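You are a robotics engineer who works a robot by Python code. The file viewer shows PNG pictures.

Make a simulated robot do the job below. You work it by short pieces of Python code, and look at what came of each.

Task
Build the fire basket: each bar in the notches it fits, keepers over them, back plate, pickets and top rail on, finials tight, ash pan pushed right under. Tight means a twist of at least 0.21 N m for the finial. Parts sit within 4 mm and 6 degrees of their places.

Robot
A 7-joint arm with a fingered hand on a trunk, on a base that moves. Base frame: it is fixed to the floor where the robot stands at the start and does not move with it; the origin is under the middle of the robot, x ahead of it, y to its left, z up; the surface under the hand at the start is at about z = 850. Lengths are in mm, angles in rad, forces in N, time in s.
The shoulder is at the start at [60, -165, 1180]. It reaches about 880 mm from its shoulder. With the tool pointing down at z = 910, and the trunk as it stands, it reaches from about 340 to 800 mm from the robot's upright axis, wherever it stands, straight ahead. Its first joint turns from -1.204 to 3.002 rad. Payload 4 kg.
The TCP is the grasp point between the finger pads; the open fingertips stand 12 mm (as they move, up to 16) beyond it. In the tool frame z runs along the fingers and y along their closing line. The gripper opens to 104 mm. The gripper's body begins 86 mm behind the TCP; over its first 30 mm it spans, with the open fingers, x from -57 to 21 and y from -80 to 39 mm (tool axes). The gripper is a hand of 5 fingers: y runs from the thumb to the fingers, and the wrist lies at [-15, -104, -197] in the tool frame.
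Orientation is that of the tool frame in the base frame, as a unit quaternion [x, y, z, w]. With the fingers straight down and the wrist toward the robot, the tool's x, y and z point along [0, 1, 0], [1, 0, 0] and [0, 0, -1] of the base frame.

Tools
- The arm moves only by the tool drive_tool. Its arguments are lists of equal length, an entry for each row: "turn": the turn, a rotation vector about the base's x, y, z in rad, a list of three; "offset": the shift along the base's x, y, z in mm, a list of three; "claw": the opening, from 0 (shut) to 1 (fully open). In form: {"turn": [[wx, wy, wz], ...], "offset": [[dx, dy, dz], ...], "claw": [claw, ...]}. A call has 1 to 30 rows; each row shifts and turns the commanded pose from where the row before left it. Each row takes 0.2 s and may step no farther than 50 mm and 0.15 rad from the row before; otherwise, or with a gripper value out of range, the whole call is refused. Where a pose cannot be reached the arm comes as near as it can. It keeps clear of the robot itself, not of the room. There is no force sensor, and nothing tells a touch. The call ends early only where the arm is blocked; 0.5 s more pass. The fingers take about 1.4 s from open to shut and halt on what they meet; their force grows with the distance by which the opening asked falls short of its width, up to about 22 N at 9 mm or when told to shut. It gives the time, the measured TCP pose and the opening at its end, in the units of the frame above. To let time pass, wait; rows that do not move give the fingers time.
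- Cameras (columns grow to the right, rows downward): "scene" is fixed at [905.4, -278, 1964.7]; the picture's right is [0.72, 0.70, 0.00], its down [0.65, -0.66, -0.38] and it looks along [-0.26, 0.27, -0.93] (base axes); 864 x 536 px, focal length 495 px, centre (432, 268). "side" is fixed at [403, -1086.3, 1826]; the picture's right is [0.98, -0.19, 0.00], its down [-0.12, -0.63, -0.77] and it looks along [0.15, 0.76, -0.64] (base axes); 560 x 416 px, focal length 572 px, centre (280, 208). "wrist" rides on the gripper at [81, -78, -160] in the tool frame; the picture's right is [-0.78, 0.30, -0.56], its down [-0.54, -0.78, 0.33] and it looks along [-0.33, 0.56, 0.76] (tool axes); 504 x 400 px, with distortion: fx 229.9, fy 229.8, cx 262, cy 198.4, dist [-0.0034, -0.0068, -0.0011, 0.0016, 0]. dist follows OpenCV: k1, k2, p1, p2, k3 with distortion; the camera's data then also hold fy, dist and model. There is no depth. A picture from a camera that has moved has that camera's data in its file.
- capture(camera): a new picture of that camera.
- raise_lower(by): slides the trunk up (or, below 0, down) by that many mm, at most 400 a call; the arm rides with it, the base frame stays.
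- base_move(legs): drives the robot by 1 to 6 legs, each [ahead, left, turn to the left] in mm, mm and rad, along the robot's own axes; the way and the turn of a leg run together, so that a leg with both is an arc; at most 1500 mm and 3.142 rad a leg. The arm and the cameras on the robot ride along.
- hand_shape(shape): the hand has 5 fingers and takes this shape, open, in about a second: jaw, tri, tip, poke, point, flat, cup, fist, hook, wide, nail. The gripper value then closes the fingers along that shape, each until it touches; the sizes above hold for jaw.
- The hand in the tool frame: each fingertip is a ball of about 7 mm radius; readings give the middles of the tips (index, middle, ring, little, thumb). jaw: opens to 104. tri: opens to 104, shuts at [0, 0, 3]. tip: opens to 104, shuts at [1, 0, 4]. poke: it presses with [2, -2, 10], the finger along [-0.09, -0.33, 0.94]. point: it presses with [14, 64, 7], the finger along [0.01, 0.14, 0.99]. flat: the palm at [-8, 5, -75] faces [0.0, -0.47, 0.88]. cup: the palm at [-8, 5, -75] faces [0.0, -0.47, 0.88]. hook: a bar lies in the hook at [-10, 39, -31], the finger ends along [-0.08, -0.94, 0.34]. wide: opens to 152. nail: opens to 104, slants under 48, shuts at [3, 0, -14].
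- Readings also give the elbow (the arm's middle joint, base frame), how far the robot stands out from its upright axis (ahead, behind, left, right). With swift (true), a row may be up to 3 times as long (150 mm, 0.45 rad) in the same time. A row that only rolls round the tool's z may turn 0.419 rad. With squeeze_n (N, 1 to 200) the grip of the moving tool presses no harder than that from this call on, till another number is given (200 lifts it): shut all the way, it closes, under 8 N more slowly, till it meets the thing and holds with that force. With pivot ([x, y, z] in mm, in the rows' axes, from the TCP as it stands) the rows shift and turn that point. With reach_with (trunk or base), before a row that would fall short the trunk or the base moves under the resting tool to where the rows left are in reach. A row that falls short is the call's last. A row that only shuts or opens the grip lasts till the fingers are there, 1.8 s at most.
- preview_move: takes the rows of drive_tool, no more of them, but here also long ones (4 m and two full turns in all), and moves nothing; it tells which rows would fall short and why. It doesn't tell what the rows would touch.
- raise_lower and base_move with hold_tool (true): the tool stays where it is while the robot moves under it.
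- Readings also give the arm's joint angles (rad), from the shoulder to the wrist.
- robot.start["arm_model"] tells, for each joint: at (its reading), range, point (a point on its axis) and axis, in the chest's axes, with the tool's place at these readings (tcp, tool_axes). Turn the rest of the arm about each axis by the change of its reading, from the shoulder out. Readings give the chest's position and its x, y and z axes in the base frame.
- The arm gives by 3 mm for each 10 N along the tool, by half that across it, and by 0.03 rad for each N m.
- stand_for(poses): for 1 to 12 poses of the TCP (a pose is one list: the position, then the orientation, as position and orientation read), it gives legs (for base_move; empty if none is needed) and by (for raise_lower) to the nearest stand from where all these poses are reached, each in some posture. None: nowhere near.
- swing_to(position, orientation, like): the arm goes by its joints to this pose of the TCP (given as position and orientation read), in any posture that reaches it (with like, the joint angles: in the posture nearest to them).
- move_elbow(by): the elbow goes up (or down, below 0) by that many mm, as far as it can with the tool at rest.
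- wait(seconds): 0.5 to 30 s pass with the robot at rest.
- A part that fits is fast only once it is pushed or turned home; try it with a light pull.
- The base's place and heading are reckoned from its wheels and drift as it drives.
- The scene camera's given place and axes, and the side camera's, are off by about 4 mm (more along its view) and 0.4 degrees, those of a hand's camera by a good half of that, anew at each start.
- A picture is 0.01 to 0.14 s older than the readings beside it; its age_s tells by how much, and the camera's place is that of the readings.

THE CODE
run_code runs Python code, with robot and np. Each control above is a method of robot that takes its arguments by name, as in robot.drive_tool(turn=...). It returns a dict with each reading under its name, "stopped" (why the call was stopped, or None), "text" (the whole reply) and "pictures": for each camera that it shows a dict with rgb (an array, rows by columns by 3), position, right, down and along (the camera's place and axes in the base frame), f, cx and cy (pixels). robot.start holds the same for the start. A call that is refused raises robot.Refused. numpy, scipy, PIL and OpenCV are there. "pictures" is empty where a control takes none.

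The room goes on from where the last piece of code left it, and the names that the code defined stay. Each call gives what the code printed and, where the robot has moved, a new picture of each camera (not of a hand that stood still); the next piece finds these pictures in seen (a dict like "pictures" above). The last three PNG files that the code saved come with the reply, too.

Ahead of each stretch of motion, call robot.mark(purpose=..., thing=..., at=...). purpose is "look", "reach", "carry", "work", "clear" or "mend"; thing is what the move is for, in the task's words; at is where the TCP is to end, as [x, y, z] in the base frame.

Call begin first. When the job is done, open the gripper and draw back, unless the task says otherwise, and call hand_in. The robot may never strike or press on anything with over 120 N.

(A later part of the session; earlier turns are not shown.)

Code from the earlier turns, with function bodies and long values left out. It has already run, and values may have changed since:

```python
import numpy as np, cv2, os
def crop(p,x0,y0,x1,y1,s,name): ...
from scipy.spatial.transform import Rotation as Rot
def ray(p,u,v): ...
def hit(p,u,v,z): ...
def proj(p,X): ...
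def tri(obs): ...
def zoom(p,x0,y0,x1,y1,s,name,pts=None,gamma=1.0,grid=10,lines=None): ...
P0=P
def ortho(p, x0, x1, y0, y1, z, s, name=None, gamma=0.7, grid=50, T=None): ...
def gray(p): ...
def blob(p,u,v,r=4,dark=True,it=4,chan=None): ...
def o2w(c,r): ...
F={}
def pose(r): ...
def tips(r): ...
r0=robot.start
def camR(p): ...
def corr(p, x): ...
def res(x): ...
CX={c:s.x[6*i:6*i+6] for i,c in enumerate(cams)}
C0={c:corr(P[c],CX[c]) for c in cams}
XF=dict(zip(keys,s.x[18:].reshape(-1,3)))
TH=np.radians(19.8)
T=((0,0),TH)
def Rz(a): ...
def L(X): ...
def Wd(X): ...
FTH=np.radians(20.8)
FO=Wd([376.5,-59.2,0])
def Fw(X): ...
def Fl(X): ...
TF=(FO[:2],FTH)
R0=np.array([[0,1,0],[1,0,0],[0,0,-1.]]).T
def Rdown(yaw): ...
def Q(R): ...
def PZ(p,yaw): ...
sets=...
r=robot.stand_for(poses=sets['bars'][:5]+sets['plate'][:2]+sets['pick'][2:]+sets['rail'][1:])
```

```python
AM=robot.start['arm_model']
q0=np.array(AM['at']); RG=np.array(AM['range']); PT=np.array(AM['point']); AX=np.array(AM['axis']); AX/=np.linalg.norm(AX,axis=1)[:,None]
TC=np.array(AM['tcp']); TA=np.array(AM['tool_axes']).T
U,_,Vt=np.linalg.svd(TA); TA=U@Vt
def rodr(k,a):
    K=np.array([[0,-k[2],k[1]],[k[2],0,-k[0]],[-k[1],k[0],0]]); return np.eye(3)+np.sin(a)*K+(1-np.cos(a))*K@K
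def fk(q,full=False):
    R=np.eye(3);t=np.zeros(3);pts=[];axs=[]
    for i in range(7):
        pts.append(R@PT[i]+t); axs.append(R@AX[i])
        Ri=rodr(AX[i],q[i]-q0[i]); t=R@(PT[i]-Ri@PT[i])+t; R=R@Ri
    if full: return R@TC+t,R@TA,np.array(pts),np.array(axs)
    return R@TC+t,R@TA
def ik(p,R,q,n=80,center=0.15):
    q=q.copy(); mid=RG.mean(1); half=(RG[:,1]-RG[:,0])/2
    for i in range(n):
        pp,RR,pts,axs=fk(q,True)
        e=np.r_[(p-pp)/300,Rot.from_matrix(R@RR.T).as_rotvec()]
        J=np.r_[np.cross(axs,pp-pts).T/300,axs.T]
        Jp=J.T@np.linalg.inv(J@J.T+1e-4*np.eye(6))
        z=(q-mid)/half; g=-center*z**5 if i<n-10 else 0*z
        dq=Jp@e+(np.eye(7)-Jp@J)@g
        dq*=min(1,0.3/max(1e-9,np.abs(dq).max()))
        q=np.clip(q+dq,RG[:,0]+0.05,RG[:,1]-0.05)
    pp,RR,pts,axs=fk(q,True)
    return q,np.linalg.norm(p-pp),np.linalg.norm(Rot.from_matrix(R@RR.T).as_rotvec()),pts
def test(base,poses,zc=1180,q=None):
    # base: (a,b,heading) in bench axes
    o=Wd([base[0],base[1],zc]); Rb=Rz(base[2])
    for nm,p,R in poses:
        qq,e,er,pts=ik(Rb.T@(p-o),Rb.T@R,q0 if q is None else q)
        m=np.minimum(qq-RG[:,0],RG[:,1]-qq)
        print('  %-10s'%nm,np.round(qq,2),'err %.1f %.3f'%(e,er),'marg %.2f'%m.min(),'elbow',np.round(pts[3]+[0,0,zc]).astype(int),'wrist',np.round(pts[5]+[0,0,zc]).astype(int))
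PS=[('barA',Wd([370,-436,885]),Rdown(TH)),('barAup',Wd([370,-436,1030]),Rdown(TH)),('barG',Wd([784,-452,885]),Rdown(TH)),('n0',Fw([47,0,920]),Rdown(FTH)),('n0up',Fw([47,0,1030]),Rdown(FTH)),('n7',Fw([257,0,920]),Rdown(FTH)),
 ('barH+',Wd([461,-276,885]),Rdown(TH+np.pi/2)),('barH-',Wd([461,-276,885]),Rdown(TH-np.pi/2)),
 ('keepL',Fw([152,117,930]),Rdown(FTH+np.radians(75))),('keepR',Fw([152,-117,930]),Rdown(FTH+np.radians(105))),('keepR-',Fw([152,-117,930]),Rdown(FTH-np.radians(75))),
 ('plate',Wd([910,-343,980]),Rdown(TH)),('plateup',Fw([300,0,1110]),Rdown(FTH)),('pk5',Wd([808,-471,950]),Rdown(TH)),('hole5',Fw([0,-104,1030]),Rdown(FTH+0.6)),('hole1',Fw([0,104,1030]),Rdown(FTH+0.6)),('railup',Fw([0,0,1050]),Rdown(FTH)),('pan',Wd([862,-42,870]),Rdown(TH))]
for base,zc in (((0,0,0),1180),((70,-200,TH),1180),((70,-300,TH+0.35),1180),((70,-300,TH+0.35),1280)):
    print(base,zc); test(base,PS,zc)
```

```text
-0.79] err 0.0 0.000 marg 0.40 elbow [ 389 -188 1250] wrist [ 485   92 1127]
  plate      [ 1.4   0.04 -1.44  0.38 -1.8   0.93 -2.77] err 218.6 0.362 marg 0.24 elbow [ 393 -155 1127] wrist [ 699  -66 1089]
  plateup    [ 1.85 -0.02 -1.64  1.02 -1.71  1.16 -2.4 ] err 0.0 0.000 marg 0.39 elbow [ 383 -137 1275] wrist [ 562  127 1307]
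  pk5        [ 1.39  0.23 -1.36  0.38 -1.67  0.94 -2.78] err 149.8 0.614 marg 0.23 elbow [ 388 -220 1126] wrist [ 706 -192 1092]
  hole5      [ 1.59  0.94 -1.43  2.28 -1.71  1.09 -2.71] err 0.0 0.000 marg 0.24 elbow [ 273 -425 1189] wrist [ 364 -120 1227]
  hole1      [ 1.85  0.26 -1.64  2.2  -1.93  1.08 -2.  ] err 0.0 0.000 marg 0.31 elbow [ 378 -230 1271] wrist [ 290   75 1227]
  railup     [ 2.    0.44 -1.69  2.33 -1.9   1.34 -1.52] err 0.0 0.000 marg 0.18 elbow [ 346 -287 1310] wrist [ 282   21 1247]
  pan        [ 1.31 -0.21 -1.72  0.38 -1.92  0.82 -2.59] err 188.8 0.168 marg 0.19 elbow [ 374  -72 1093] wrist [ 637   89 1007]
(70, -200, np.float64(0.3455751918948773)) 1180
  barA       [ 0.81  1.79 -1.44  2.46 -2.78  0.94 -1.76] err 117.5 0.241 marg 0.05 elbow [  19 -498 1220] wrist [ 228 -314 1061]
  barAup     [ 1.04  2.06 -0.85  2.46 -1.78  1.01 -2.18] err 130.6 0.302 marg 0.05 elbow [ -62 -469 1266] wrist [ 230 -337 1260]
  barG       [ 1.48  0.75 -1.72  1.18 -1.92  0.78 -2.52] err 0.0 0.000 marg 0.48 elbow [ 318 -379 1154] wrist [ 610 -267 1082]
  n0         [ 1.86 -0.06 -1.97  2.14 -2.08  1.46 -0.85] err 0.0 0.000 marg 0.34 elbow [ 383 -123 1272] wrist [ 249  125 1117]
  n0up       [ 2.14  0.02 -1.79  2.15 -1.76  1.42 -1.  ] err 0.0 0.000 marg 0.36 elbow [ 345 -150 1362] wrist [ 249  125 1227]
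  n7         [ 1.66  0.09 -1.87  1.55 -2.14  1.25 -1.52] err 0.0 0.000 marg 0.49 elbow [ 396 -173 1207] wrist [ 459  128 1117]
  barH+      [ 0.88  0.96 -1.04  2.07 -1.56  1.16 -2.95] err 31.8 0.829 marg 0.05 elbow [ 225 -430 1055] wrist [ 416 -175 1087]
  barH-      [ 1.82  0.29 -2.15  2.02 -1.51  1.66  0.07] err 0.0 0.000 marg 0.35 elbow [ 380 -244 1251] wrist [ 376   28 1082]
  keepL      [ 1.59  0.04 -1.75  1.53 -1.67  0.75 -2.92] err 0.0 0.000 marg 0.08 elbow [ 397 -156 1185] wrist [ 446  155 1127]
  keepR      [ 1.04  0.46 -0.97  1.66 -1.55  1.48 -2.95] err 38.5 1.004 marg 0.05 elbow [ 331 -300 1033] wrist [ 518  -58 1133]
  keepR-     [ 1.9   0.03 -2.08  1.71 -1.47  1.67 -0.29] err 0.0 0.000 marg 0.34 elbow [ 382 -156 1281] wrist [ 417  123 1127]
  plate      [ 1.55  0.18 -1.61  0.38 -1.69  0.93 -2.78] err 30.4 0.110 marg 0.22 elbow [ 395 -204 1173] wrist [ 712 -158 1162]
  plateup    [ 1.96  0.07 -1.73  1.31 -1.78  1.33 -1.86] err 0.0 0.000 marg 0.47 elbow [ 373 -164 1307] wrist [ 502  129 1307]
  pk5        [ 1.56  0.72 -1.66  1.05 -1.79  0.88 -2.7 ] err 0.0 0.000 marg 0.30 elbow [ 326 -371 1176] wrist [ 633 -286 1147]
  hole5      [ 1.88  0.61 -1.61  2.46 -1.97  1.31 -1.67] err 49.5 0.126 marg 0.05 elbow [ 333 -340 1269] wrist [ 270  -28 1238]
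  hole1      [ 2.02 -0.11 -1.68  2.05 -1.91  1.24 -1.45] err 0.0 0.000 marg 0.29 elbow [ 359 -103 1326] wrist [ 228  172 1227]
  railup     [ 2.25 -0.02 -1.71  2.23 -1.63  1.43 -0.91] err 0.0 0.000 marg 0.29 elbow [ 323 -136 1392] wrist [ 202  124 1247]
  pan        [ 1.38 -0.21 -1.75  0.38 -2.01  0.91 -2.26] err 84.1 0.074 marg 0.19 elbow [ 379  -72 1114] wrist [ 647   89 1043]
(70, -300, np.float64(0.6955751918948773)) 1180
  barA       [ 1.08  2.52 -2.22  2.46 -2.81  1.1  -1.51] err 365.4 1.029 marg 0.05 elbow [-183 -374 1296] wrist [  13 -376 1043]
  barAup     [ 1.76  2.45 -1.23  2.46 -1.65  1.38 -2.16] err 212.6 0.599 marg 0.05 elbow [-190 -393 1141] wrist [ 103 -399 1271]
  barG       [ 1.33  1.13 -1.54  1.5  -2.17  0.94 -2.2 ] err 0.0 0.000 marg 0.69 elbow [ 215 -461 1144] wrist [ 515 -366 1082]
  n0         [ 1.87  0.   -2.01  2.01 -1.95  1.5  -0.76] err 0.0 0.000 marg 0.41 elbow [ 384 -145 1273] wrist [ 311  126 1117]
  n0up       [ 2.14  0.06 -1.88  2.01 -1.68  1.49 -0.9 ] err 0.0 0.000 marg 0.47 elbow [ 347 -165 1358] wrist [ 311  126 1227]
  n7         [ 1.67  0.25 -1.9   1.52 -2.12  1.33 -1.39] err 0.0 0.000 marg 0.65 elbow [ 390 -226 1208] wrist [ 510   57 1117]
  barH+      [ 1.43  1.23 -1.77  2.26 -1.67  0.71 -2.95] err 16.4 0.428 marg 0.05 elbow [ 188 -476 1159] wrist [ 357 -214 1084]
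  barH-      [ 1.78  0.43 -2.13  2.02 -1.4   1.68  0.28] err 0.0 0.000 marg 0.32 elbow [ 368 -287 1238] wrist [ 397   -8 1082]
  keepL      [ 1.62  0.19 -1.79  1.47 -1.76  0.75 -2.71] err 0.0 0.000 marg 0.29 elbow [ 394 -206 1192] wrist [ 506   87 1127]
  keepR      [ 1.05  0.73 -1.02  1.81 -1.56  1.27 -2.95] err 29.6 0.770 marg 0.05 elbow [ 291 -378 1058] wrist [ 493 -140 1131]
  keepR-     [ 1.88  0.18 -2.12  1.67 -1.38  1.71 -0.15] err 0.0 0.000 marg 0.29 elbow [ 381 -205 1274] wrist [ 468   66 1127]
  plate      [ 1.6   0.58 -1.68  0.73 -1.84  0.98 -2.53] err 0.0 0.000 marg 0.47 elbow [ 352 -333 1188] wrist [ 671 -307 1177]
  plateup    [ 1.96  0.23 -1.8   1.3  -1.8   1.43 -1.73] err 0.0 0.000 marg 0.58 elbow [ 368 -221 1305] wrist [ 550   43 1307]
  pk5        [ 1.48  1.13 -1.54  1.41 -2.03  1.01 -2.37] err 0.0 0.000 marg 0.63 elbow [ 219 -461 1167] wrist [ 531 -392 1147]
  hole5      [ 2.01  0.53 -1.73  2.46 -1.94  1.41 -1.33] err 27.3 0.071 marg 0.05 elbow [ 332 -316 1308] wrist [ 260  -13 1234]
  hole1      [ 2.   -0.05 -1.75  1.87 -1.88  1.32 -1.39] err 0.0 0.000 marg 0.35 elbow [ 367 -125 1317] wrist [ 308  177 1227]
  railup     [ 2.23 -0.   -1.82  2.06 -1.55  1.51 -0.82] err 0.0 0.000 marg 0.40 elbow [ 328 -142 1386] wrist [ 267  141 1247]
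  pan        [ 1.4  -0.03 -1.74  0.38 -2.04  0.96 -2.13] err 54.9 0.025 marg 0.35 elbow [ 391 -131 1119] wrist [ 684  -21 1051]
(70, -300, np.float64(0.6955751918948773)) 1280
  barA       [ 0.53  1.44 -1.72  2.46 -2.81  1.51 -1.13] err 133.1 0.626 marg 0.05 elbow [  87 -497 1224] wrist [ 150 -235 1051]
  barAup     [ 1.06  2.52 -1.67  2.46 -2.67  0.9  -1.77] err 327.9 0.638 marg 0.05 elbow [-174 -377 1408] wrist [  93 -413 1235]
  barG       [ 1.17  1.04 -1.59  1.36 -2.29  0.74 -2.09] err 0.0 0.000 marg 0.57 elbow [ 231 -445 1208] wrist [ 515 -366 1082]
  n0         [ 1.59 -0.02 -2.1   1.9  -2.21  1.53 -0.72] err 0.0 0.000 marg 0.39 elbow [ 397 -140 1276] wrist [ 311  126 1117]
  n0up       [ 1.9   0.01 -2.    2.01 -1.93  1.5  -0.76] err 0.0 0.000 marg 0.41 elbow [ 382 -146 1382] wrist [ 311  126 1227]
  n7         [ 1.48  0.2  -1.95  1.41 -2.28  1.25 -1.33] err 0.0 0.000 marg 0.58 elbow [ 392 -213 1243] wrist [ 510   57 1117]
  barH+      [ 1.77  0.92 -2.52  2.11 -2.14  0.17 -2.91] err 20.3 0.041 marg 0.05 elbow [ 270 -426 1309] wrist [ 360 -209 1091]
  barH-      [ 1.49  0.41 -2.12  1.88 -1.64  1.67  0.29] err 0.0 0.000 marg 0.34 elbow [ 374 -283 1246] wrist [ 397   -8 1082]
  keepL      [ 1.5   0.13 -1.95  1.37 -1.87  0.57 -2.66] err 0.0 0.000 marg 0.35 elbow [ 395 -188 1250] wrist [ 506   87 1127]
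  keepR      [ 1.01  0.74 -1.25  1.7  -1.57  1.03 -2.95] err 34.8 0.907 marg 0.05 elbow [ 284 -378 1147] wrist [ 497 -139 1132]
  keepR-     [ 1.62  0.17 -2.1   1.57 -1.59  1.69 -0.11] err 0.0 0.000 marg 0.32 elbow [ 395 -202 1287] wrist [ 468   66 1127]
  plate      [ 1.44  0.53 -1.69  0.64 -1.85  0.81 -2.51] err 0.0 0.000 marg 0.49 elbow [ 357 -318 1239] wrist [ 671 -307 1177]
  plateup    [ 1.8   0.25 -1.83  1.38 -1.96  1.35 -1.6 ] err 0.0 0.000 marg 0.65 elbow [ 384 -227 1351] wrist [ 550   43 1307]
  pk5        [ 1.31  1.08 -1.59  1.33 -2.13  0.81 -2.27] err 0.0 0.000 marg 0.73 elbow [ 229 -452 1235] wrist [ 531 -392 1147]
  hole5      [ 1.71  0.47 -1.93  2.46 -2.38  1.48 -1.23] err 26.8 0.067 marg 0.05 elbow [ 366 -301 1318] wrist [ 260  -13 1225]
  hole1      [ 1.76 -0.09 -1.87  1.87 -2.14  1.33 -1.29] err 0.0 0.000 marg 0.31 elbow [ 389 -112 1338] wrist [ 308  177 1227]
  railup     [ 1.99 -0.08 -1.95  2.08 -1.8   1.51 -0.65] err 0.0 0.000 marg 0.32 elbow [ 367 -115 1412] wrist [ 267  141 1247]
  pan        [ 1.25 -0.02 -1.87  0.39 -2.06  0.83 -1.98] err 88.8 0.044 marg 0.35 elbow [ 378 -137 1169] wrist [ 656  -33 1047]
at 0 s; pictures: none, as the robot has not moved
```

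```python
BARS={'A':(370,-436,262),'B':(406,-422,182),'C':(550.5,-444,246),'D':(586.5,-422.5,278),'E':(623,-437,214),'F':(692,-441.5,294),'G':(784,-452.5,230),'H':(461,-276.5,198)}
def test(base,poses,zcs=(1180,)):
    Rb=Rz(base[2])
    for nm,p,R in poses:
        s='%-8s'%nm
        for zc in zcs:
            o=Wd([base[0],base[1],zc])
            qq,e,er,pts=ik(Rb.T@(p-o),Rb.T@R,q0,n=50)
            m=np.minimum(qq-RG[:,0],RG[:,1]-qq)
            s+=' | '+('  --   ' if e>1 or er>.01 else '%.2f j%d'%(m.min(),m.argmin()+1))+' q4=%.2f'%qq[3]
        print(s)
PS=[('bar'+k,Wd([v[0],v[1],885]),Rdown(TH-(np.pi/2 if k=='H' else 0))) for k,v in BARS.items()]+[('barAup',Wd([370,-436,1000]),Rdown(TH)),('n0',Fw([47,0,920]),Rdown(FTH)),('n0up',Fw([47,0,1030]),Rdown(FTH)),('n7',Fw([257,0,920]),Rdown(FTH)),
 ('keep2',Wd([472,-450,875]),Rdown(TH)),('keep1',Wd([510,-450,875]),Rdown(TH)),('keepL-',Fw([152,117,930]),Rdown(FTH-np.radians(105))),('keepR-',Fw([152,-117,930]),Rdown(FTH-np.radians(75))),
 ('plate',Wd([910,-343,980]),Rdown(TH)),('plateup',Fw([300,0,1110]),Rdown(FTH)),('pk1',Wd([808,-288,950]),Rdown(TH)),('pk5',Wd([808,-471,950]),Rdown(TH)),('hole5',Fw([0,-104,1030]),Rdown(FTH)),('hole5y',Fw([0,-104,1030]),Rdown(FTH-0.6)),('hole1',Fw([0,104,1030]),Rdown(FTH)),('rail',Wd([746,-434,875]),Rdown(TH)),('railup',Fw([0,0,1050]),Rdown(FTH)),
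 ('fin1',Wd([436,-343,890]),Rdown(TH)),('fin2',Wd([417,-563,890]),Rdown(TH)),('studR',Fw([0,-158,1020]),Rdown(FTH)),('studR-90',Fw([0,-158,1020]),Rdown(FTH-1.57)),('studL',Fw([0,158,1020]),Rdown(FTH)),('studL-90',Fw([0,158,1020]),Rdown(FTH-1.57))]
for base in ((0,0,0),(0,-300,TH+0.7),(30,-330,TH+0.8)):
    print(base); test(base,PS,(1100,1180,1290,1400))
```

```text
(0, 0, 0)
barA     | 0.15 j7 q4=2.01 | 0.21 j7 q4=1.97 | 0.36 j7 q4=1.81 | 0.43 j5 q4=1.55
barB     | 0.21 j7 q4=1.95 | 0.27 j7 q4=1.91 | 0.41 j7 q4=1.75 | 0.45 j5 q4=1.49
barC     | 0.05 j7 q4=1.39 | 0.06 j7 q4=1.35 |   --    q4=1.18 |   --    q4=0.83
barD     | 0.07 j7 q4=1.29 | 0.08 j7 q4=1.24 |   --    q4=1.06 |   --    q4=0.65
barE     |   --    q4=1.05 |   --    q4=1.00 |   --    q4=0.76 |   --    q4=0.08
barF     |   --    q4=0.28 |   --    q4=0.08 |   --    q4=0.20 |   --    q4=0.17
barG     |   --    q4=0.38 |   --    q4=0.38 |   --    q4=0.09 |   --    q4=0.41
barH     | 0.31 j6 q4=1.78 | 0.34 j6 q4=1.73 | 0.39 j6 q4=1.58 | 0.52 j6 q4=1.30
barAup   | 0.12 j7 q4=1.97 | 0.14 j7 q4=2.02 | 0.20 j7 q4=1.97 | 0.35 j7 q4=1.82
n0       | 0.31 j4 q4=2.20 | 0.33 j4 q4=2.18 | 0.21 j5 q4=2.05 |   --    q4=1.81
n0up     | 0.39 j4 q4=2.12 | 0.32 j4 q4=2.19 | 0.33 j4 q4=2.18 | 0.21 j5 q4=2.05
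n7       | 0.52 j2 q4=1.35 | 0.50 j2 q4=1.33 | 0.45 j2 q4=1.20 | 0.35 j2 q4=0.92
keep2    | 0.10 j7 q4=1.67 | 0.14 j7 q4=1.62 | 0.21 j7 q4=1.46 | 0.39 j7 q4=1.16
keep1    | 0.08 j7 q4=1.54 | 0.10 j7 q4=1.49 | 0.12 j7 q4=1.32 |   --    q4=0.99
keepL-   |   --    q4=0.78 |   --    q4=0.77 |   --    q4=0.62 |   --    q4=0.56
keepR-   | 0.36 j6 q4=1.56 | 0.38 j6 q4=1.55 | 0.43 j6 q4=1.43 | 0.46 j2 q4=1.20
plate    |   --    q4=0.38 |   --    q4=0.38 |   --    q4=0.38 |   --    q4=0.38
plateup  | 0.33 j2 q4=0.85 | 0.39 j2 q4=1.02 | 0.41 j2 q4=1.11 | 0.39 j2 q4=1.06
pk1      |   --    q4=0.38 |   --    q4=0.38 |   --    q4=0.38 |   --    q4=0.11
pk5      |   --    q4=0.38 |   --    q4=0.38 |   --    q4=0.38 |   --    q4=0.10
hole5    | 0.20 j4 q4=2.31 | 0.12 j4 q4=2.39 | 0.13 j4 q4=2.38 | 0.11 j5 q4=2.23
hole5y   | 0.24 j4 q4=2.27 | 0.17 j4 q4=2.35 | 0.18 j4 q4=2.34 | 0.28 j5 q4=2.19
hole1    | 0.40 j4 q4=2.11 | 0.33 j4 q4=2.18 | 0.34 j4 q4=2.17 | 0.29 j5 q4=2.04
rail     |   --    q4=0.38 |   --    q4=0.38 |   --    q4=0.08 |   --    q4=0.13
railup   | 0.28 j4 q4=2.24 | 0.18 j4 q4=2.33 | 0.17 j4 q4=2.35 | 0.19 j5 q4=2.23
fin1     | 0.48 j4 q4=2.03 | 0.52 j4 q4=1.99 | 0.44 j5 q4=1.84 | 0.25 j5 q4=1.58
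fin2     |   --    q4=1.47 |   --    q4=1.43 |   --    q4=1.27 |   --    q4=0.91
studR    | 0.21 j4 q4=2.30 | 0.14 j4 q4=2.37 | 0.17 j4 q4=2.35 | 0.15 j5 q4=2.19
studR-90 | 0.26 j6 q4=2.02 | 0.32 j6 q4=2.08 | 0.34 j6 q4=2.06 | 0.34 j6 q4=1.92
studL    | 0.35 j2 q4=2.01 | 0.28 j2 q4=2.07 | 0.23 j2 q4=2.05 | 0.23 j2 q4=1.91
studL-90 |   --    q4=1.40 |   --    q4=1.47 |   --    q4=1.45 |   --    q4=1.32
(0, -300, np.float64(1.0455751918948772))
barA     |   --    q4=2.46 |   --    q4=2.46 |   --    q4=2.46 |   --    q4=2.31
barB     |   --    q4=2.46 |   --    q4=2.46 |   --    q4=2.46 |   --    q4=2.22
barC     | 0.21 j4 q4=2.30 | 0.27 j4 q4=2.25 |   --    q4=2.07 |   --    q4=1.82
barD     | 0.32 j4 q4=2.19 | 0.37 j4 q4=2.14 | 0.11 j5 q4=1.98 |   --    q4=1.71
barE     | 0.46 j4 q4=2.05 | 0.51 j4 q4=2.01 | 0.20 j5 q4=1.85 |   --    q4=1.58
barF     | 0.73 j4 q4=1.79 | 0.68 j5 q4=1.74 | 0.43 j5 q4=1.59 | 0.22 j5 q4=1.31
barG     | 0.53 j7 q4=1.36 | 0.62 j7 q4=1.32 | 0.74 j7 q4=1.15 | 0.73 j7 q4=0.79
barH     | 0.08 j6 q4=2.08 | 0.15 j6 q4=2.04 | 0.25 j6 q4=1.88 | 0.38 j6 q4=1.61
barAup   |   --    q4=2.46 |   --    q4=2.46 |   --    q4=2.46 |   --    q4=2.46
n0       | 0.37 j6 q4=2.13 | 0.38 j6 q4=2.11 | 0.43 j6 q4=1.98 | 0.30 j5 q4=1.75
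n0up     | 0.33 j6 q4=2.05 | 0.37 j6 q4=2.12 | 0.38 j6 q4=2.11 | 0.43 j6 q4=1.98
n7       | 0.54 j6 q4=1.57 | 0.63 j6 q4=1.55 | 0.48 j5 q4=1.43 | 0.40 j5 q4=1.18
keep2    |   --    q4=2.46 |   --    q4=2.46 |   --    q4=2.28 |   --    q4=2.02
keep1    | 0.09 j4 q4=2.42 | 0.16 j4 q4=2.36 |   --    q4=2.17 |   --    q4=1.91
keepL-   |   --    q4=0.39 |   --    q4=0.08 |   --    q4=0.08 |   --    q4=0.08
keepR-   | 0.13 j6 q4=1.72 | 0.19 j6 q4=1.71 | 0.26 j6 q4=1.60 | 0.36 j6 q4=1.38
plate    |   --    q4=0.22 | 0.11 j7 q4=0.31 |   --    q4=0.40 |   --    q4=0.38
plateup  | 0.43 j6 q4=1.19 | 0.50 j6 q4=1.33 | 0.61 j6 q4=1.41 | 0.61 j5 q4=1.37
pk1      | 0.69 j7 q4=1.22 | 0.74 j5 q4=1.23 | 0.68 j5 q4=1.12 | 0.68 j5 q4=0.86
pk5      | 0.34 j7 q4=1.21 | 0.42 j7 q4=1.21 | 0.51 j7 q4=1.11 | 0.50 j7 q4=0.84
hole5    | 0.10 j4 q4=2.41 |   --    q4=2.46 |   --    q4=2.46 | 0.18 j4 q4=2.33
hole5y   | 0.18 j6 q4=2.23 | 0.21 j4 q4=2.31 | 0.22 j4 q4=2.30 | 0.28 j6 q4=2.16
hole1    | 0.38 j6 q4=1.76 | 0.41 j6 q4=1.83 | 0.43 j6 q4=1.82 | 0.46 j6 q4=1.70
rail     | 0.70 j7 q4=1.56 | 0.74 j5 q4=1.51 | 0.59 j5 q4=1.34 | 0.48 j5 q4=1.02
railup   | 0.33 j6 q4=2.09 | 0.34 j4 q4=2.18 | 0.32 j4 q4=2.19 | 0.38 j6 q4=2.08
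fin1     |   --    q4=2.46 |   --    q4=2.46 |   --    q4=2.42 |   --    q4=2.14
fin2     |   --    q4=2.46 |   --    q4=2.43 | 0.05 j2 q4=2.24 |   --    q4=2.16
studR    |   --    q4=2.46 |   --    q4=2.46 |   --    q4=2.46 | 0.09 j4 q4=2.42
studR-90 | 0.05 j6 q4=2.09 | 0.15 j6 q4=2.15 | 0.24 j6 q4=2.13 | 0.29 j6 q4=1.99
studL    | 0.38 j6 q4=1.56 | 0.42 j6 q4=1.61 | 0.45 j6 q4=1.59 | 0.46 j2 q4=1.46
studL-90 |   --    q4=0.65 |   --    q4=0.77 | 0.05 j6 q4=0.73 | 0.09 j6 q4=0.45
(30, -330, np.float64(1.1455751918948773))
barA     |   --    q4=2.46 |   --    q4=2.46 |   --    q4=2.46 |   --    q4=2.37
barB     |   --    q4=2.46 |   --    q4=2.46 |   --    q4=2.46 |   --    q4=2.30
barC     | 0.08 j4 q4=2.43 | 0.14 j4 q4=2.38 |   --    q4=2.20 |   --    q4=1.94
barD     | 0.19 j4 q4=2.33 | 0.24 j4 q4=2.27 |   --    q4=2.10 |   --    q4=1.84
barE     | 0.32 j4 q4=2.20 | 0.37 j4 q4=2.15 | 0.07 j5 q4=1.98 |   --    q4=1.72
barF     | 0.57 j4 q4=1.94 | 0.60 j5 q4=1.90 | 0.28 j5 q4=1.74 |   --    q4=1.48
barG     | 0.72 j7 q4=1.56 | 0.80 j5 q4=1.51 | 0.63 j5 q4=1.35 | 0.49 j5 q4=1.05
barH     | 0.07 j6 q4=2.16 | 0.15 j6 q4=2.11 | 0.25 j6 q4=1.95 | 0.38 j6 q4=1.68
barAup   |   --    q4=2.46 |   --    q4=2.46 |   --    q4=2.46 |   --    q4=2.46
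n0       | 0.35 j6 q4=2.14 | 0.36 j6 q4=2.12 | 0.40 j6 q4=1.99 | 0.35 j5 q4=1.76
n0up     | 0.31 j6 q4=2.06 | 0.35 j6 q4=2.13 | 0.36 j6 q4=2.12 | 0.40 j6 q4=1.99
n7       | 0.47 j6 q4=1.65 | 0.56 j6 q4=1.64 | 0.47 j5 q4=1.52 | 0.38 j5 q4=1.27
keep2    |   --    q4=2.46 |   --    q4=2.46 |   --    q4=2.40 |   --    q4=2.13
keep1    |   --    q4=2.46 |   --    q4=2.46 |   --    q4=2.29 |   --    q4=2.03
keepL-   |   --    q4=0.08 |   --    q4=0.08 |   --    q4=0.08 |   --    q4=0.08
keepR-   | 0.11 j6 q4=1.79 | 0.17 j6 q4=1.78 | 0.25 j6 q4=1.67 | 0.34 j6 q4=1.45
plate    | 0.37 j7 q4=0.78 | 0.45 j7 q4=0.82 | 0.49 j7 q4=0.72 | 0.21 j4 q4=0.24
plateup  | 0.37 j6 q4=1.30 | 0.43 j6 q4=1.43 | 0.54 j6 q4=1.51 | 0.59 j5 q4=1.47
pk1      | 0.67 j6 q4=1.41 | 0.68 j5 q4=1.41 | 0.59 j5 q4=1.32 | 0.52 j5 q4=1.09
pk5      | 0.51 j7 q4=1.42 | 0.62 j7 q4=1.43 | 0.78 j7 q4=1.33 | 0.74 j5 q4=1.11
hole5    | 0.09 j4 q4=2.42 |   --    q4=2.46 |   --    q4=2.46 | 0.17 j4 q4=2.34
hole5y   | 0.17 j6 q4=2.23 | 0.20 j4 q4=2.31 | 0.21 j4 q4=2.30 | 0.29 j6 q4=2.16
hole1    | 0.35 j6 q4=1.74 | 0.39 j6 q4=1.80 | 0.41 j6 q4=1.80 | 0.44 j6 q4=1.68
rail     | 0.78 j4 q4=1.73 | 0.68 j5 q4=1.68 | 0.44 j5 q4=1.51 | 0.25 j5 q4=1.22
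railup   | 0.31 j6 q4=2.08 | 0.34 j4 q4=2.17 | 0.33 j4 q4=2.18 | 0.37 j6 q4=2.07
fin1     |   --    q4=2.46 |   --    q4=2.46 |   --    q4=2.46 |   --    q4=2.20
fin2     |   --    q4=2.46 |   --    q4=2.46 |   --    q4=2.35 |   --    q4=2.29
studR    |   --    q4=2.46 |   --    q4=2.46 |   --    q4=2.46 | 0.07 j4 q4=2.44
studR-90 | 0.06 j6 q4=2.12 | 0.16 j6 q4=2.18 | 0.25 j6 q4=2.16 | 0.30 j6 q4=2.02
studL    | 0.35 j6 q4=1.53 | 0.39 j6 q4=1.58 | 0.42 j6 q4=1.56 | 0.46 j2 q4=1.43
studL-90 |   --    q4=0.62 |   --    q4=0.74 | 0.05 j6 q4=0.71 | 0.08 j6 q4=0.40
at 0 s; pictures: none, as the robot has not moved
```

```python
import time
S={'p':np.array(r0['position'],float),'R':pose(r0)[1],'claw':1.0,'r':r0}
LOG=[]
def plan(wps,step=38,rot=0.12,ease=True,blend=40,start=None):
    """wps: list of (p,R or None,claw or None); rounded corners, eased ends. returns rows of (p,R,claw)"""
    st=start or S
    pts=[np.array(st['p'],float)];Rs=[st['R']];cs=[st['claw']]
    for w in wps:
        pts.append(np.array(w[0],float)); Rs.append(Rs[-1] if len(w)<2 or w[1] is None else w[1]); cs.append(cs[-1] if len(w)<3 or w[2] is None else w[2])
    n=len(pts)-1
    def lin(i,t):
        rv=Rot.from_matrix(Rs[i+1]@Rs[i].T).as_rotvec()
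        return pts[i]+(pts[i+1]-pts[i])*t, Rot.from_rotvec(rv*t).as_matrix()@Rs[i], cs[i]+(cs[i+1]-cs[i])*t
    Ls=[max(np.linalg.norm(pts[i+1]-pts[i]),1e-6) for i in range(n)]
    dense=[]
    for i in range(n):
        b0=0 if i==0 else min(blend,Ls[i]/2,Ls[i-1]/2)/Ls[i]
        b1=0 if i==n-1 else min(blend,Ls[i]/2,Ls[i+1]/2)/Ls[i]
        for t in np.linspace(b0,1-b1,30): dense.append(lin(i,t))
        if i<n-1:
            b2=b1*Ls[i]/Ls[i+1]
            for s in np.linspace(0,1,20)[1:-1]:
                A=lin(i,1-b1+b1*s);B=lin(i+1,b2*s)
                rv=Rot.from_matrix(B[1]@A[1].T).as_rotvec()
                dense.append((A[0]+(B[0]-A[0])*s,Rot.from_rotvec(rv*s).as_matrix()@A[1],A[2]+(B[2]-A[2])*s))
    cost=np.r_[0,np.cumsum([max(np.linalg.norm(b[0]-a[0])/step,Rot.from_matrix(b[1]@a[1].T).magnitude()/rot,1e-9) for a,b in zip(dense,dense[1:])])]
    tot=cost[-1]
    if ease and tot>1.5:
        N=int(np.ceil(tot+1.3)); w=np.ones(N); w[0]=0.55; w[-1]=0.35
        if N>3: w[-2]=0.75
    else:
        N=max(1,int(np.ceil(tot-1e-6))); w=np.ones(N)
    out=[]
    for c in np.cumsum(w)/w.sum()*tot:
        j=min(max(np.searchsorted(cost,c),1),len(cost)-1); s=np.clip((c-cost[j-1])/(cost[j]-cost[j-1]),0,1); A,B=dense[j-1],dense[j]
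        rv=Rot.from_matrix(B[1]@A[1].T).as_rotvec()
        out.append((A[0]+(B[0]-A[0])*s,Rot.from_rotvec(rv*s).as_matrix()@A[1],float(A[2]+(B[2]-A[2])*s)))
    return out
def torows(path,start=None):
    st=start or S
    p,R=st['p'],st['R'];o=[];t=[];c=[]
    for q,Rq,cl in path:
        o.append((q-p).tolist());t.append(Rot.from_matrix(Rq@R.T).as_rotvec().tolist());c.append(float(np.clip(cl,0,1)));p,R=q,Rq
    return dict(turn=t,offset=o,claw=c)
def prev(path):
    r=robot.preview_move(**torows(path)); print(r['text']); return r
def status(r,v=True):
    p,R=pose(r); S['r']=r
    e=p-S['p']; er=Rot.from_matrix(R@S['R'].T).as_rotvec()
    if v: print('t=%.1f'%r['clock'],'pos',np.round(p,1),'err',np.round(e,1),'rot err',np.round(er*1000,1),'gap',r['finger_gap'],'q',np.round(r['joint angles'],2),'STOP '+str(r['stopped']) if r['stopped'] else '')
def run(path,v=True,**kw):
    for i in range(0,len(path),30):
        part=path[i:i+30]
        r=robot.drive_tool(**torows(part),**kw)
        S['p'],S['R'],S['claw']=part[-1]
        status(r,v); LOG.append({k:r[k] for k in r if k!='pictures'})
        if r['stopped']:
            print(r['text']); raise RuntimeError('stopped')
    return r
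def go(wps,step=38,rot=0.12,blend=40,ease=True,**kw): return run(plan(wps,step,rot,ease,blend),**kw)
def grip(c,**kw): return run([(S['p'],S['R'],c)],**kw)
pth=plan([(Wd([406,-422,990]),Rdown(TH),0.22),(Wd([406,-422,925]),None,0.22)])
print(len(pth)); prev(pth+[(Wd([406,-422,881]),Rdown(TH),0.22)]);
prev([(Fw([257,0,1030]),Rdown(FTH),0.22),(Fw([257,0,920]),Rdown(FTH),0.22),(Fw([47,0,920]),Rdown(FTH),0.22),(Wd([461,-276,1000]),Rdown(TH-np.pi/2),0.22),(Wd([461,-276,881]),Rdown(TH-np.pi/2),0.22)]);
```

```text
9
every row is in reach
fingertips at the last pose, as now bent (base frame): [[577.0, -233.0, 878.0], [584.0, -249.0, 877.0], [590.0, -265.0, 881.0], [593.0, -279.0, 900.0], [469.0, -278.0, 879.0]]
every row is in reach
fingertips at the last pose, as now bent (base frame): [[552.0, -155.0, 878.0], [536.0, -162.0, 877.0], [520.0, -167.0, 881.0], [506.0, -170.0, 900.0], [507.0, -47.0, 879.0]]
at 0 s; pictures: scene, wrist, side
```

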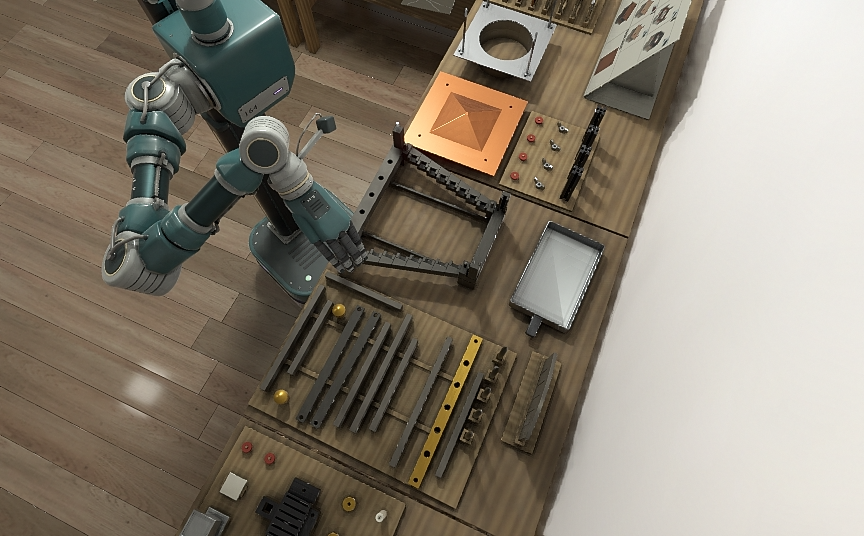

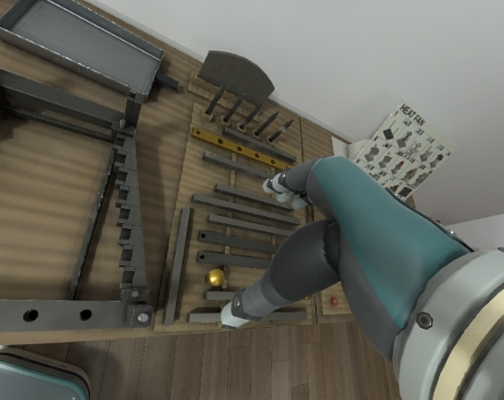

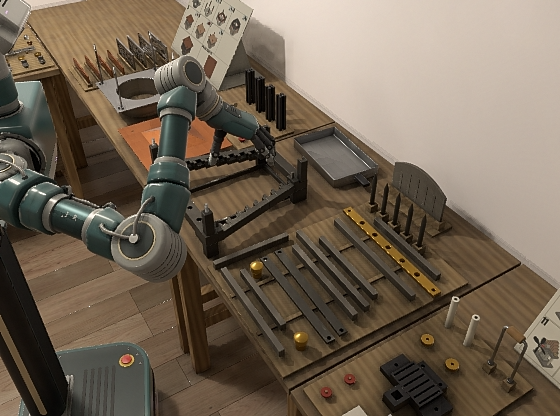

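```python
VW=[('start',r0,P0)]
robot.mark(purpose='reach',thing='shortest bar',at=Wd([406,-422,882]).tolist())
r=robot.hand_shape(shape='tri'); print(r['text'])
r=go([(Wd([415,-400,1010]),Rdown(TH),0.4)])
print(r['pictures'].keys()); VW.append(('a1',r,r['pictures']))
r=go([(Wd([406,-422,965]),Rdown(TH),0.22),(Wd([406,-422,915]),None,0.22)])
VW.append(('a2',r,r['pictures'])); print(r['text'])
zoom(VW[1][2]['wrist'],0,0,504,400,2.5,'a.png',gamma=0.7,grid=20)
zoom(VW[2][2]['wrist'],0,0,504,400,2.5,'b.png',gamma=0.7,grid=20)
```

```text
clock: 0.9
position: [510.3, -105.3, 1143.5]
orientation: [0.706, 0.708, 0.0, -0.001]
finger_gap: 102.2
shape: tri
fingertips: [[8.2, 57.7, 3.0], [-8.7, 59.1, 4.0], [-24.8, -7.5, -49.1], [-36.1, -9.8, -55.6], [-0.1, -58.5, 2.0]]
joint angles: [1.525, 0.738, -0.976, 2.03, -1.988, 1.852, -2.063]
elbow: [322.3, -381.7, 1178.6]
trunk travel left (down, up): [-675.0, 235.0]
robot x, y, heading: [-1.3, -0.8, -0.001]
stands out: [587.0, 240.0, 240.0, 461.0]
chest position: [3.1, -3.6, 1179.8]
chest axes: [[1.0, 0.0, -0.0025], [0.0, 1.0, 0.0025], [0.0025, -0.0025, 1.0]]
t=3.4 pos [ 524.1 -235.7 1009.8] err [-1.9  0.1 -0.2] rot err [ 0.7  4.4 -7.4] gap 41.4 q [ 1.2   1.22 -1.03  2.01 -1.87  1.2  -2.71] 
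dict_keys([])
t=4.7 pos [ 525.6 -260.2  915.3] err [ 0.7 -0.7  0.3] rot err [ 0.7  4.4 -7.4] gap 27.2 q [ 1.01  1.27 -1.11  1.96 -1.98  0.95 -2.75] 
clock: 4.7
position: [525.6, -260.2, 915.3]
orientation: [0.578, 0.816, -0.001, -0.002]
finger_gap: 27.2
shape: tri
fingertips: [[8.6, 18.9, 4.4], [-8.6, 20.7, 2.4], [-24.9, -6.0, -54.9], [-35.7, -7.5, -62.0], [0.6, -18.2, 2.3]]
joint angles: [1.007, 1.271, -1.108, 1.965, -1.983, 0.953, -2.747]
elbow: [160.0, -484.9, 1122.5]
joints allow a turn about the tool's z of: [5.934, 0.0]
trunk travel left (down, up): [-675.0, 235.0]
robot x, y, heading: [-1.3, -0.8, -0.001]
stands out: [585.0, 240.0, 240.0, 561.0]
chest position: [2.0, -4.8, 1178.9]
chest axes: [[1.0, 0.0, -0.002], [0.0, 1.0, 0.0035], [0.002, -0.0035, 1.0]]
Traceback (most recent call last):
  File "code14", line 9, in <module>
    zoom(VW[1][2]['wrist'],0,0,504,400,2.5,'a.png',gamma=0.7,grid=20)
         ~~~~~~~~^^^^^^^^^
KeyError: 'wrist'
at 5 s; pictures: scene, wrist, side
```

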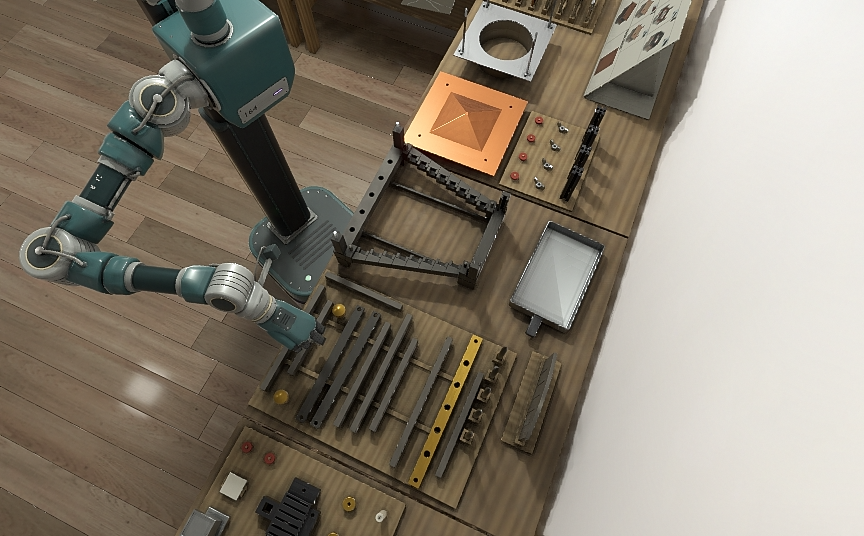

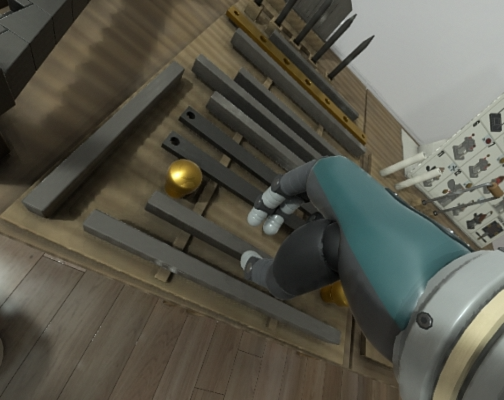

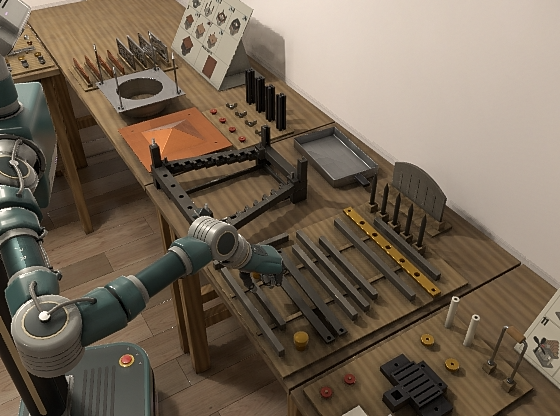

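```python
def cap(c='wrist'):
    r=robot.capture(camera=c); return r['pictures'][c], r
w,rc=cap(); print(rc['text']); print({k:v for k,v in w.items() if k!='rgb'})
VW=[('start',r0,P0['wrist']),('B_hover',r,w)]
SC1=seen['scene']; SD1=seen['side']
def box(c,d,yaw=0,R=None):
    R=Rz(yaw) if R is None else R
    s=np.array([[i,j,k] for i in(-1,1) for j in(-1,1) for k in(-1,1)])*np.array(d)/2
    V=np.array(c)+s@R.T
    return [(V[i],V[j]) for i in range(8) for j in range(i+1,8) if bin(i^j).count('1')==1]
ln=[]
for k,(a,b,l) in BARS.items(): ln+=box(Wd([a,b,877]),[14,l,14],TH+(np.pi/2 if k=='H' else 0))
wc=corr(w,CX['wrist'])
zoom(wc,10,20,370,360,3.6,'a.png',gamma=0.7,grid=20,lines=ln,pts=np.r_[tips(r),[XF[k] for k in ['k1a','k2a','r0','r1','r2','r3','r4','r5','r6']]])
zoom(wc,210,160,350,310,8,'b.png',gamma=0.7,pts=tips(r))
```

```text
taken
{'position': array([ 424.4, -208.9, 1075. ]), 'right': array([ 0.5397, -0.634 ,  0.5539]), 'down': array([-0.556 , -0.7624, -0.331 ]), 'along': array([ 0.6322, -0.1294, -0.7639]), 'f': 229.9, 'cx': 262.0, 'cy': 198.4, 'fy': 229.8, 'dist': array([-0.0034, -0.0068, -0.0011,  0.0016,  0.    ]), 'model': 'radial', 'age_s': 0.03}
at 5 s; pictures: a.png, b.png
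```

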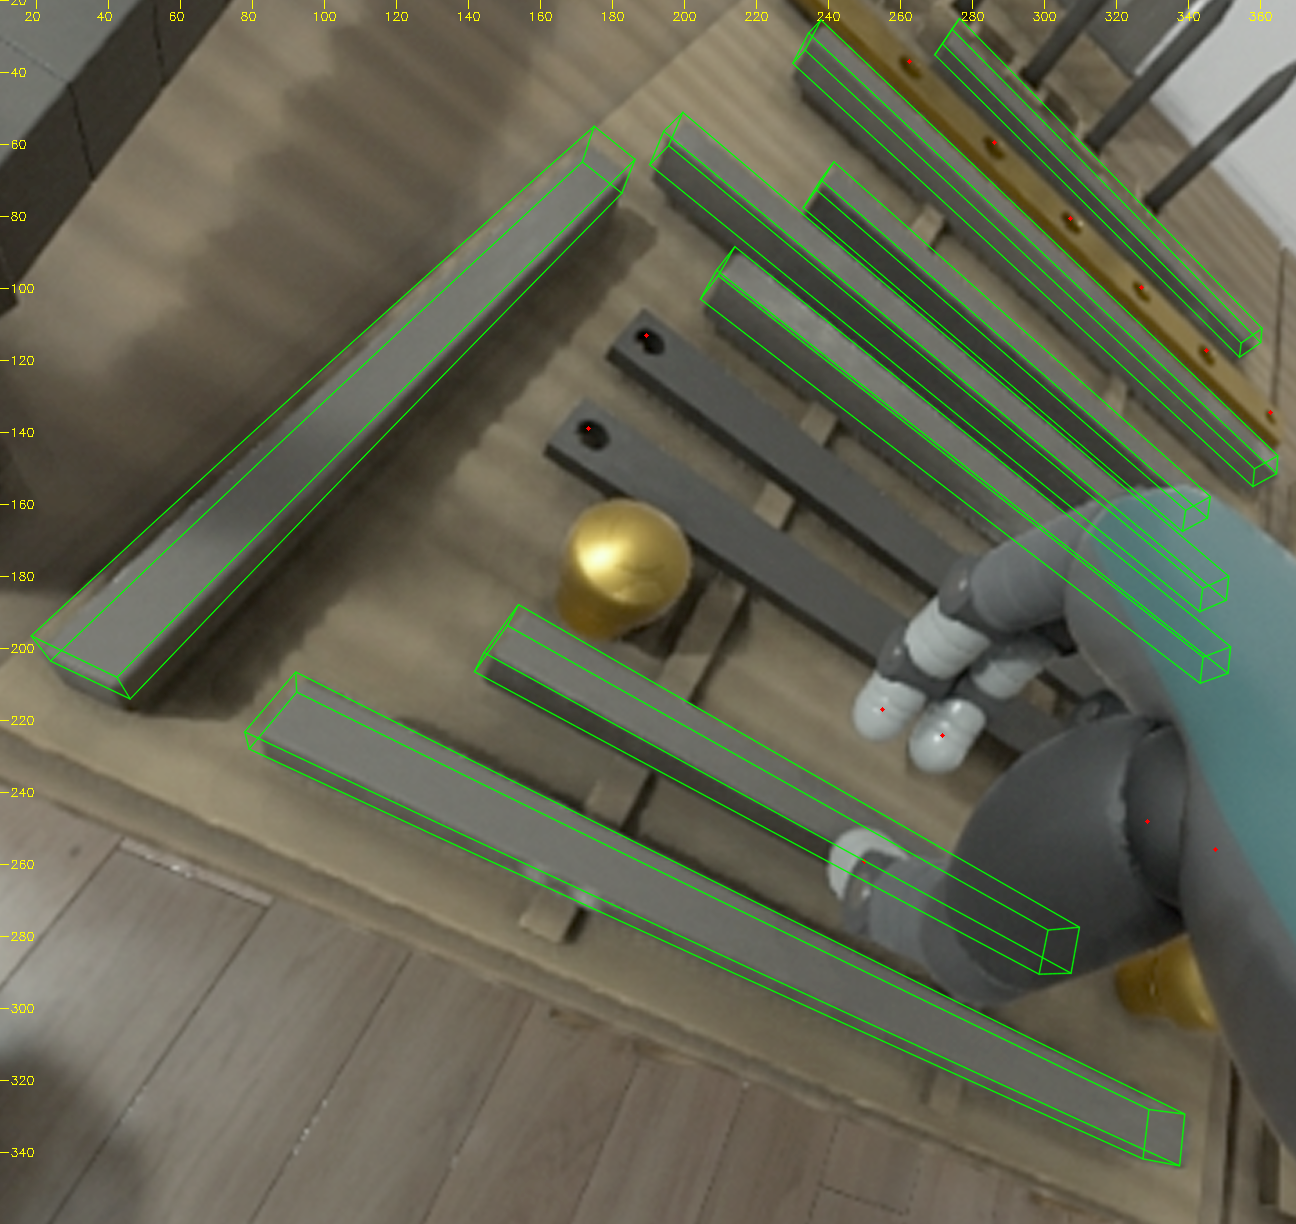

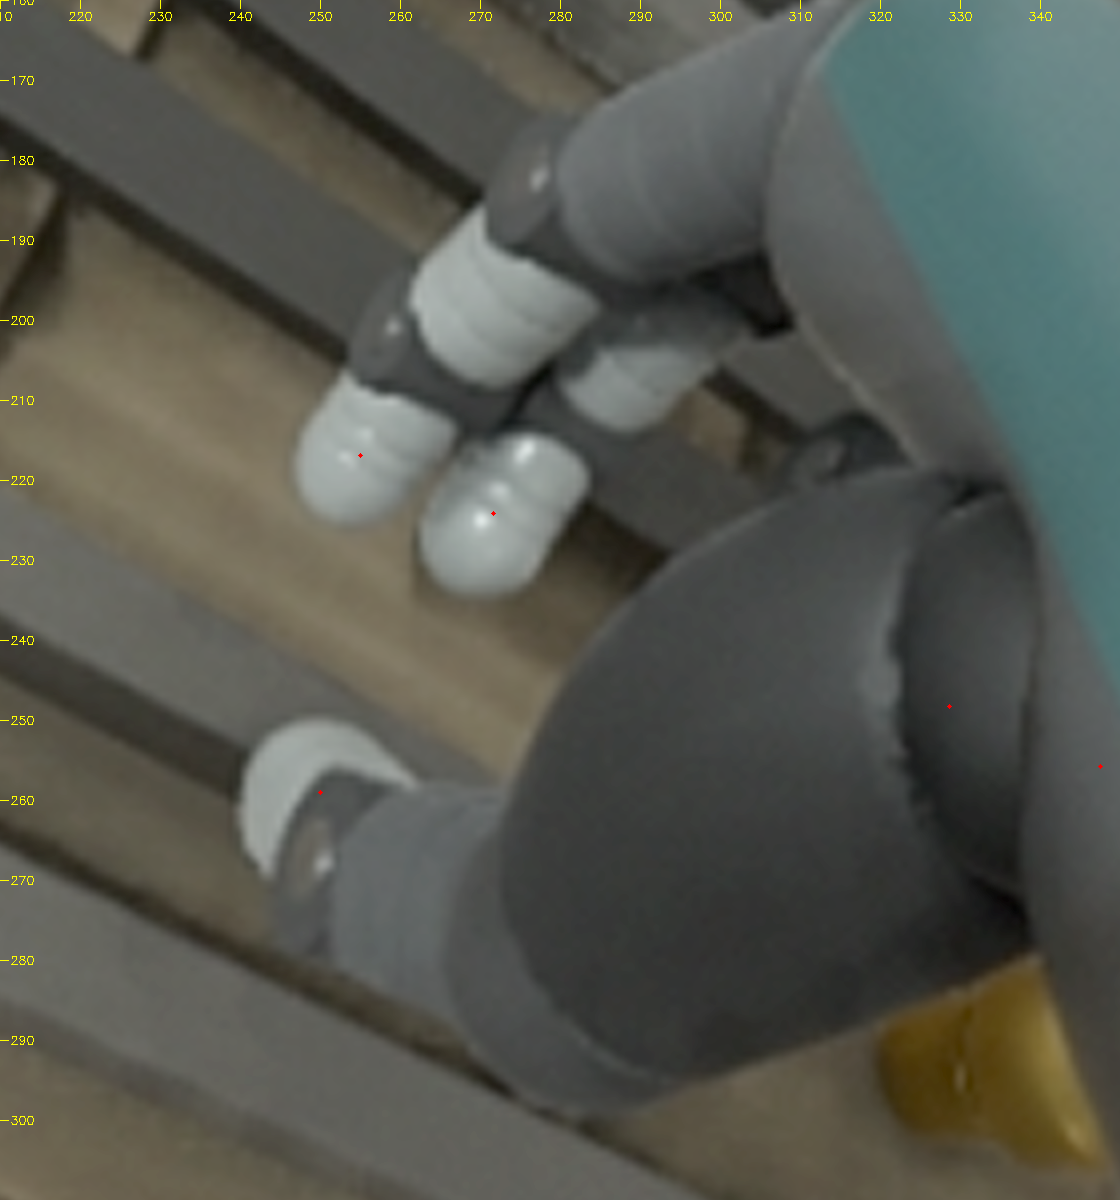

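```python
from scipy.ndimage import map_coordinates, gaussian_filter
def lin_img(p):
    if '_f' not in p:
        p['_f']=np.stack([gaussian_filter((p['rgb'][...,i]/255.).astype(np.float32),0.5) for i in range(3)])
    return p['_f']
def samp(p,uv):
    f=lin_img(p); sh=uv.shape[:-1]; c=uv.reshape(-1,2)[:,::-1].T
    return np.stack([map_coordinates(f[i],c,order=1,mode='nearest') for i in range(3)],-1).reshape(*sh,3)
def edge_obs(p,A,B,rng=2.5,seg=9,mask=None,trim=1.5,minc=0.012,sign=0):
    """search the picture for the edge A-B; returns list of (t, uv, normal, strength)"""
    ua,ub=proj(p,[A,B]); Lp=np.linalg.norm(ub-ua)
    if Lp<2*trim+1.5 or min((A-p['position'])@p['along'],(B-p['position'])@p['along'])<30: return []
    n=max(1,int(round((Lp-2*trim)/seg))); n=min(n,40); t0=trim/Lp; out=[]
    ed=np.linspace(t0,1-t0,n+1); H,Wi=p['rgb'].shape[:2]
    ss=np.arange(-rng-1,rng+1.01,0.25)
    for i in range(n):
        ts=np.linspace(ed[i],ed[i+1],7); uv=proj(p,A+np.outer(ts,B-A))
        if uv.min()<4 or uv[:,0].max()>Wi-5 or uv[:,1].max()>H-5: continue
        if mask is not None and mask[uv[:,1].round().astype(int),uv[:,0].round().astype(int)].any(): continue
        d=uv[-1]-uv[0]; d/=np.linalg.norm(d); nr=np.array([-d[1],d[0]])
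        pr=samp(p,uv[:,None,:]+ss[None,:,None]*nr).mean(0)
        g=(pr[4:]-pr[:-4]); sg=ss[2:-2]
        gm=np.linalg.norm(g,axis=1)/np.sqrt(3)
        if sign: gm=np.where(g.mean(1)*sign>0,gm,0)
        sc=gm*np.exp(-0.5*(sg/(rng*0.9))**2)
        pk=[j for j in range(1,len(gm)-1) if gm[j]>=gm[j-1] and gm[j]>gm[j+1] and gm[j]>minc and abs(sg[j])<=rng]
        if not pk: continue
        j=max(pk,key=lambda j:sc[j])
        lo,hi=j,j
        while lo>0 and gm[lo-1]>0.6*gm[j] and gm[lo-1]<=gm[lo]: lo-=1
        while hi<len(gm)-1 and gm[hi+1]>0.6*gm[j] and gm[hi+1]<=gm[hi]: hi+=1
        ww=gm[lo:hi+1]-0.6*gm[j]; o=(ww*sg[lo:hi+1]).sum()/ww.sum()
        out.append((ts[3],uv[3]+o*nr,nr,gm[j]))
    return out
def boxV(c,d,R):
    s=np.array([[i,j,k] for i in(-1,1) for j in(-1,1) for k in(-1,1)])*np.array(d)/2
    return np.array(c)+s@R.T
SG=np.array([[i,j,k] for i in(-1,1) for j in(-1,1) for k in(-1,1)])
BE=[(i,j) for i in range(8) for j in range(i+1,8) if bin(i^j).count('1')==1]
def box_vis(p,c,d,R,minw=2.0,bottom=True):
    """visible edges of a box (vertex index pairs), leaving out those of faces seen nearly edge-on"""
    o=R.T@(p['position']-np.array(c)); V=boxV(c,d,R); out=[]
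    for i,j in BE:
        ax=[k for k in range(3) if SG[i,k]==SG[j,k]]
        vis=[o[k]*SG[i,k]>d[k]/2 for k in ax]
        if not any(vis): continue
        if not bottom and SG[i,2]<0 and SG[j,2]<0: continue
        m=(V[i]+V[j])/2; ua,ub,um=proj(p,[V[i],V[j],m]); dd=(ub-ua)/np.linalg.norm(ub-ua); nr=np.array([-dd[1],dd[0]]); ok=True
        for k,k2,v in ((ax[0],ax[1],vis[0]),(ax[1],ax[0],vis[1])):
            if v:
                wpx=abs((proj(p,m-R[:,k2]*SG[i,k2]*d[k2])[0]-um)@nr)
                if wpx<minw: ok=False
        if ok: out.append((i,j))
    return out
def handmask(r,p,extra=3):
    m=np.zeros(p['rgb'].shape[:2],np.uint8)
    cv2.fillPoly(m,[np.array([[310,160],[335,150],[504,225],[504,400],[385,400],[335,285],[290,305],[262,290],[268,250],[290,225],[303,200]])],1)
    t=proj(p,tips(r))
    for i,b,wd in ((0,[(265,195),(285,180),(315,170)],24),(1,[(290,205),(320,190)],22),(4,[(275,275),(310,255)],34)):
        pl=np.array([t[i]]+b).astype(np.int32); cv2.polylines(m,[pl],False,1,wd)
    return cv2.dilate(m,np.ones((2*extra+1,)*2,np.uint8))>0
# point features in the second wrist view
F2={}
for k in ['k1a','k2a','r1','r2','r3','r4','r5']:
    u,v=proj(wc,XF[k])[0]; F2[k]=blob(w,u+0.5,v+1,7 if k[0]=='k' else 4.5)
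print(F2)
zoom(wc,220,0,390,150,7,'a.png',gamma=0.7,pts=[XF[k] for k in ['p1','p2','p3','p4','p5']])
zoom(SC1,320,215,380,280,14,'b.png',gamma=0.6,grid=5)
zoom(SD1,140,115,310,230,8,'c.png',gamma=0.6)
```

```text
{'k1a': (190.4320329752621, 114.76976442643674), 'k2a': (174.6122359260784, 140.69206933694096), 'r1': (262.3975736754453, 38.78540390854573), 'r2': (285.60879339743843, 61.092835552190074), 'r3': (308.10057634513095, 80.77826719956148), 'r4': (330.1006796268209, 97.58624394770568), 'r5': (346.7520279174759, 116.44255745580966)}
at 5 s; pictures: a.png, b.png, c.png
```

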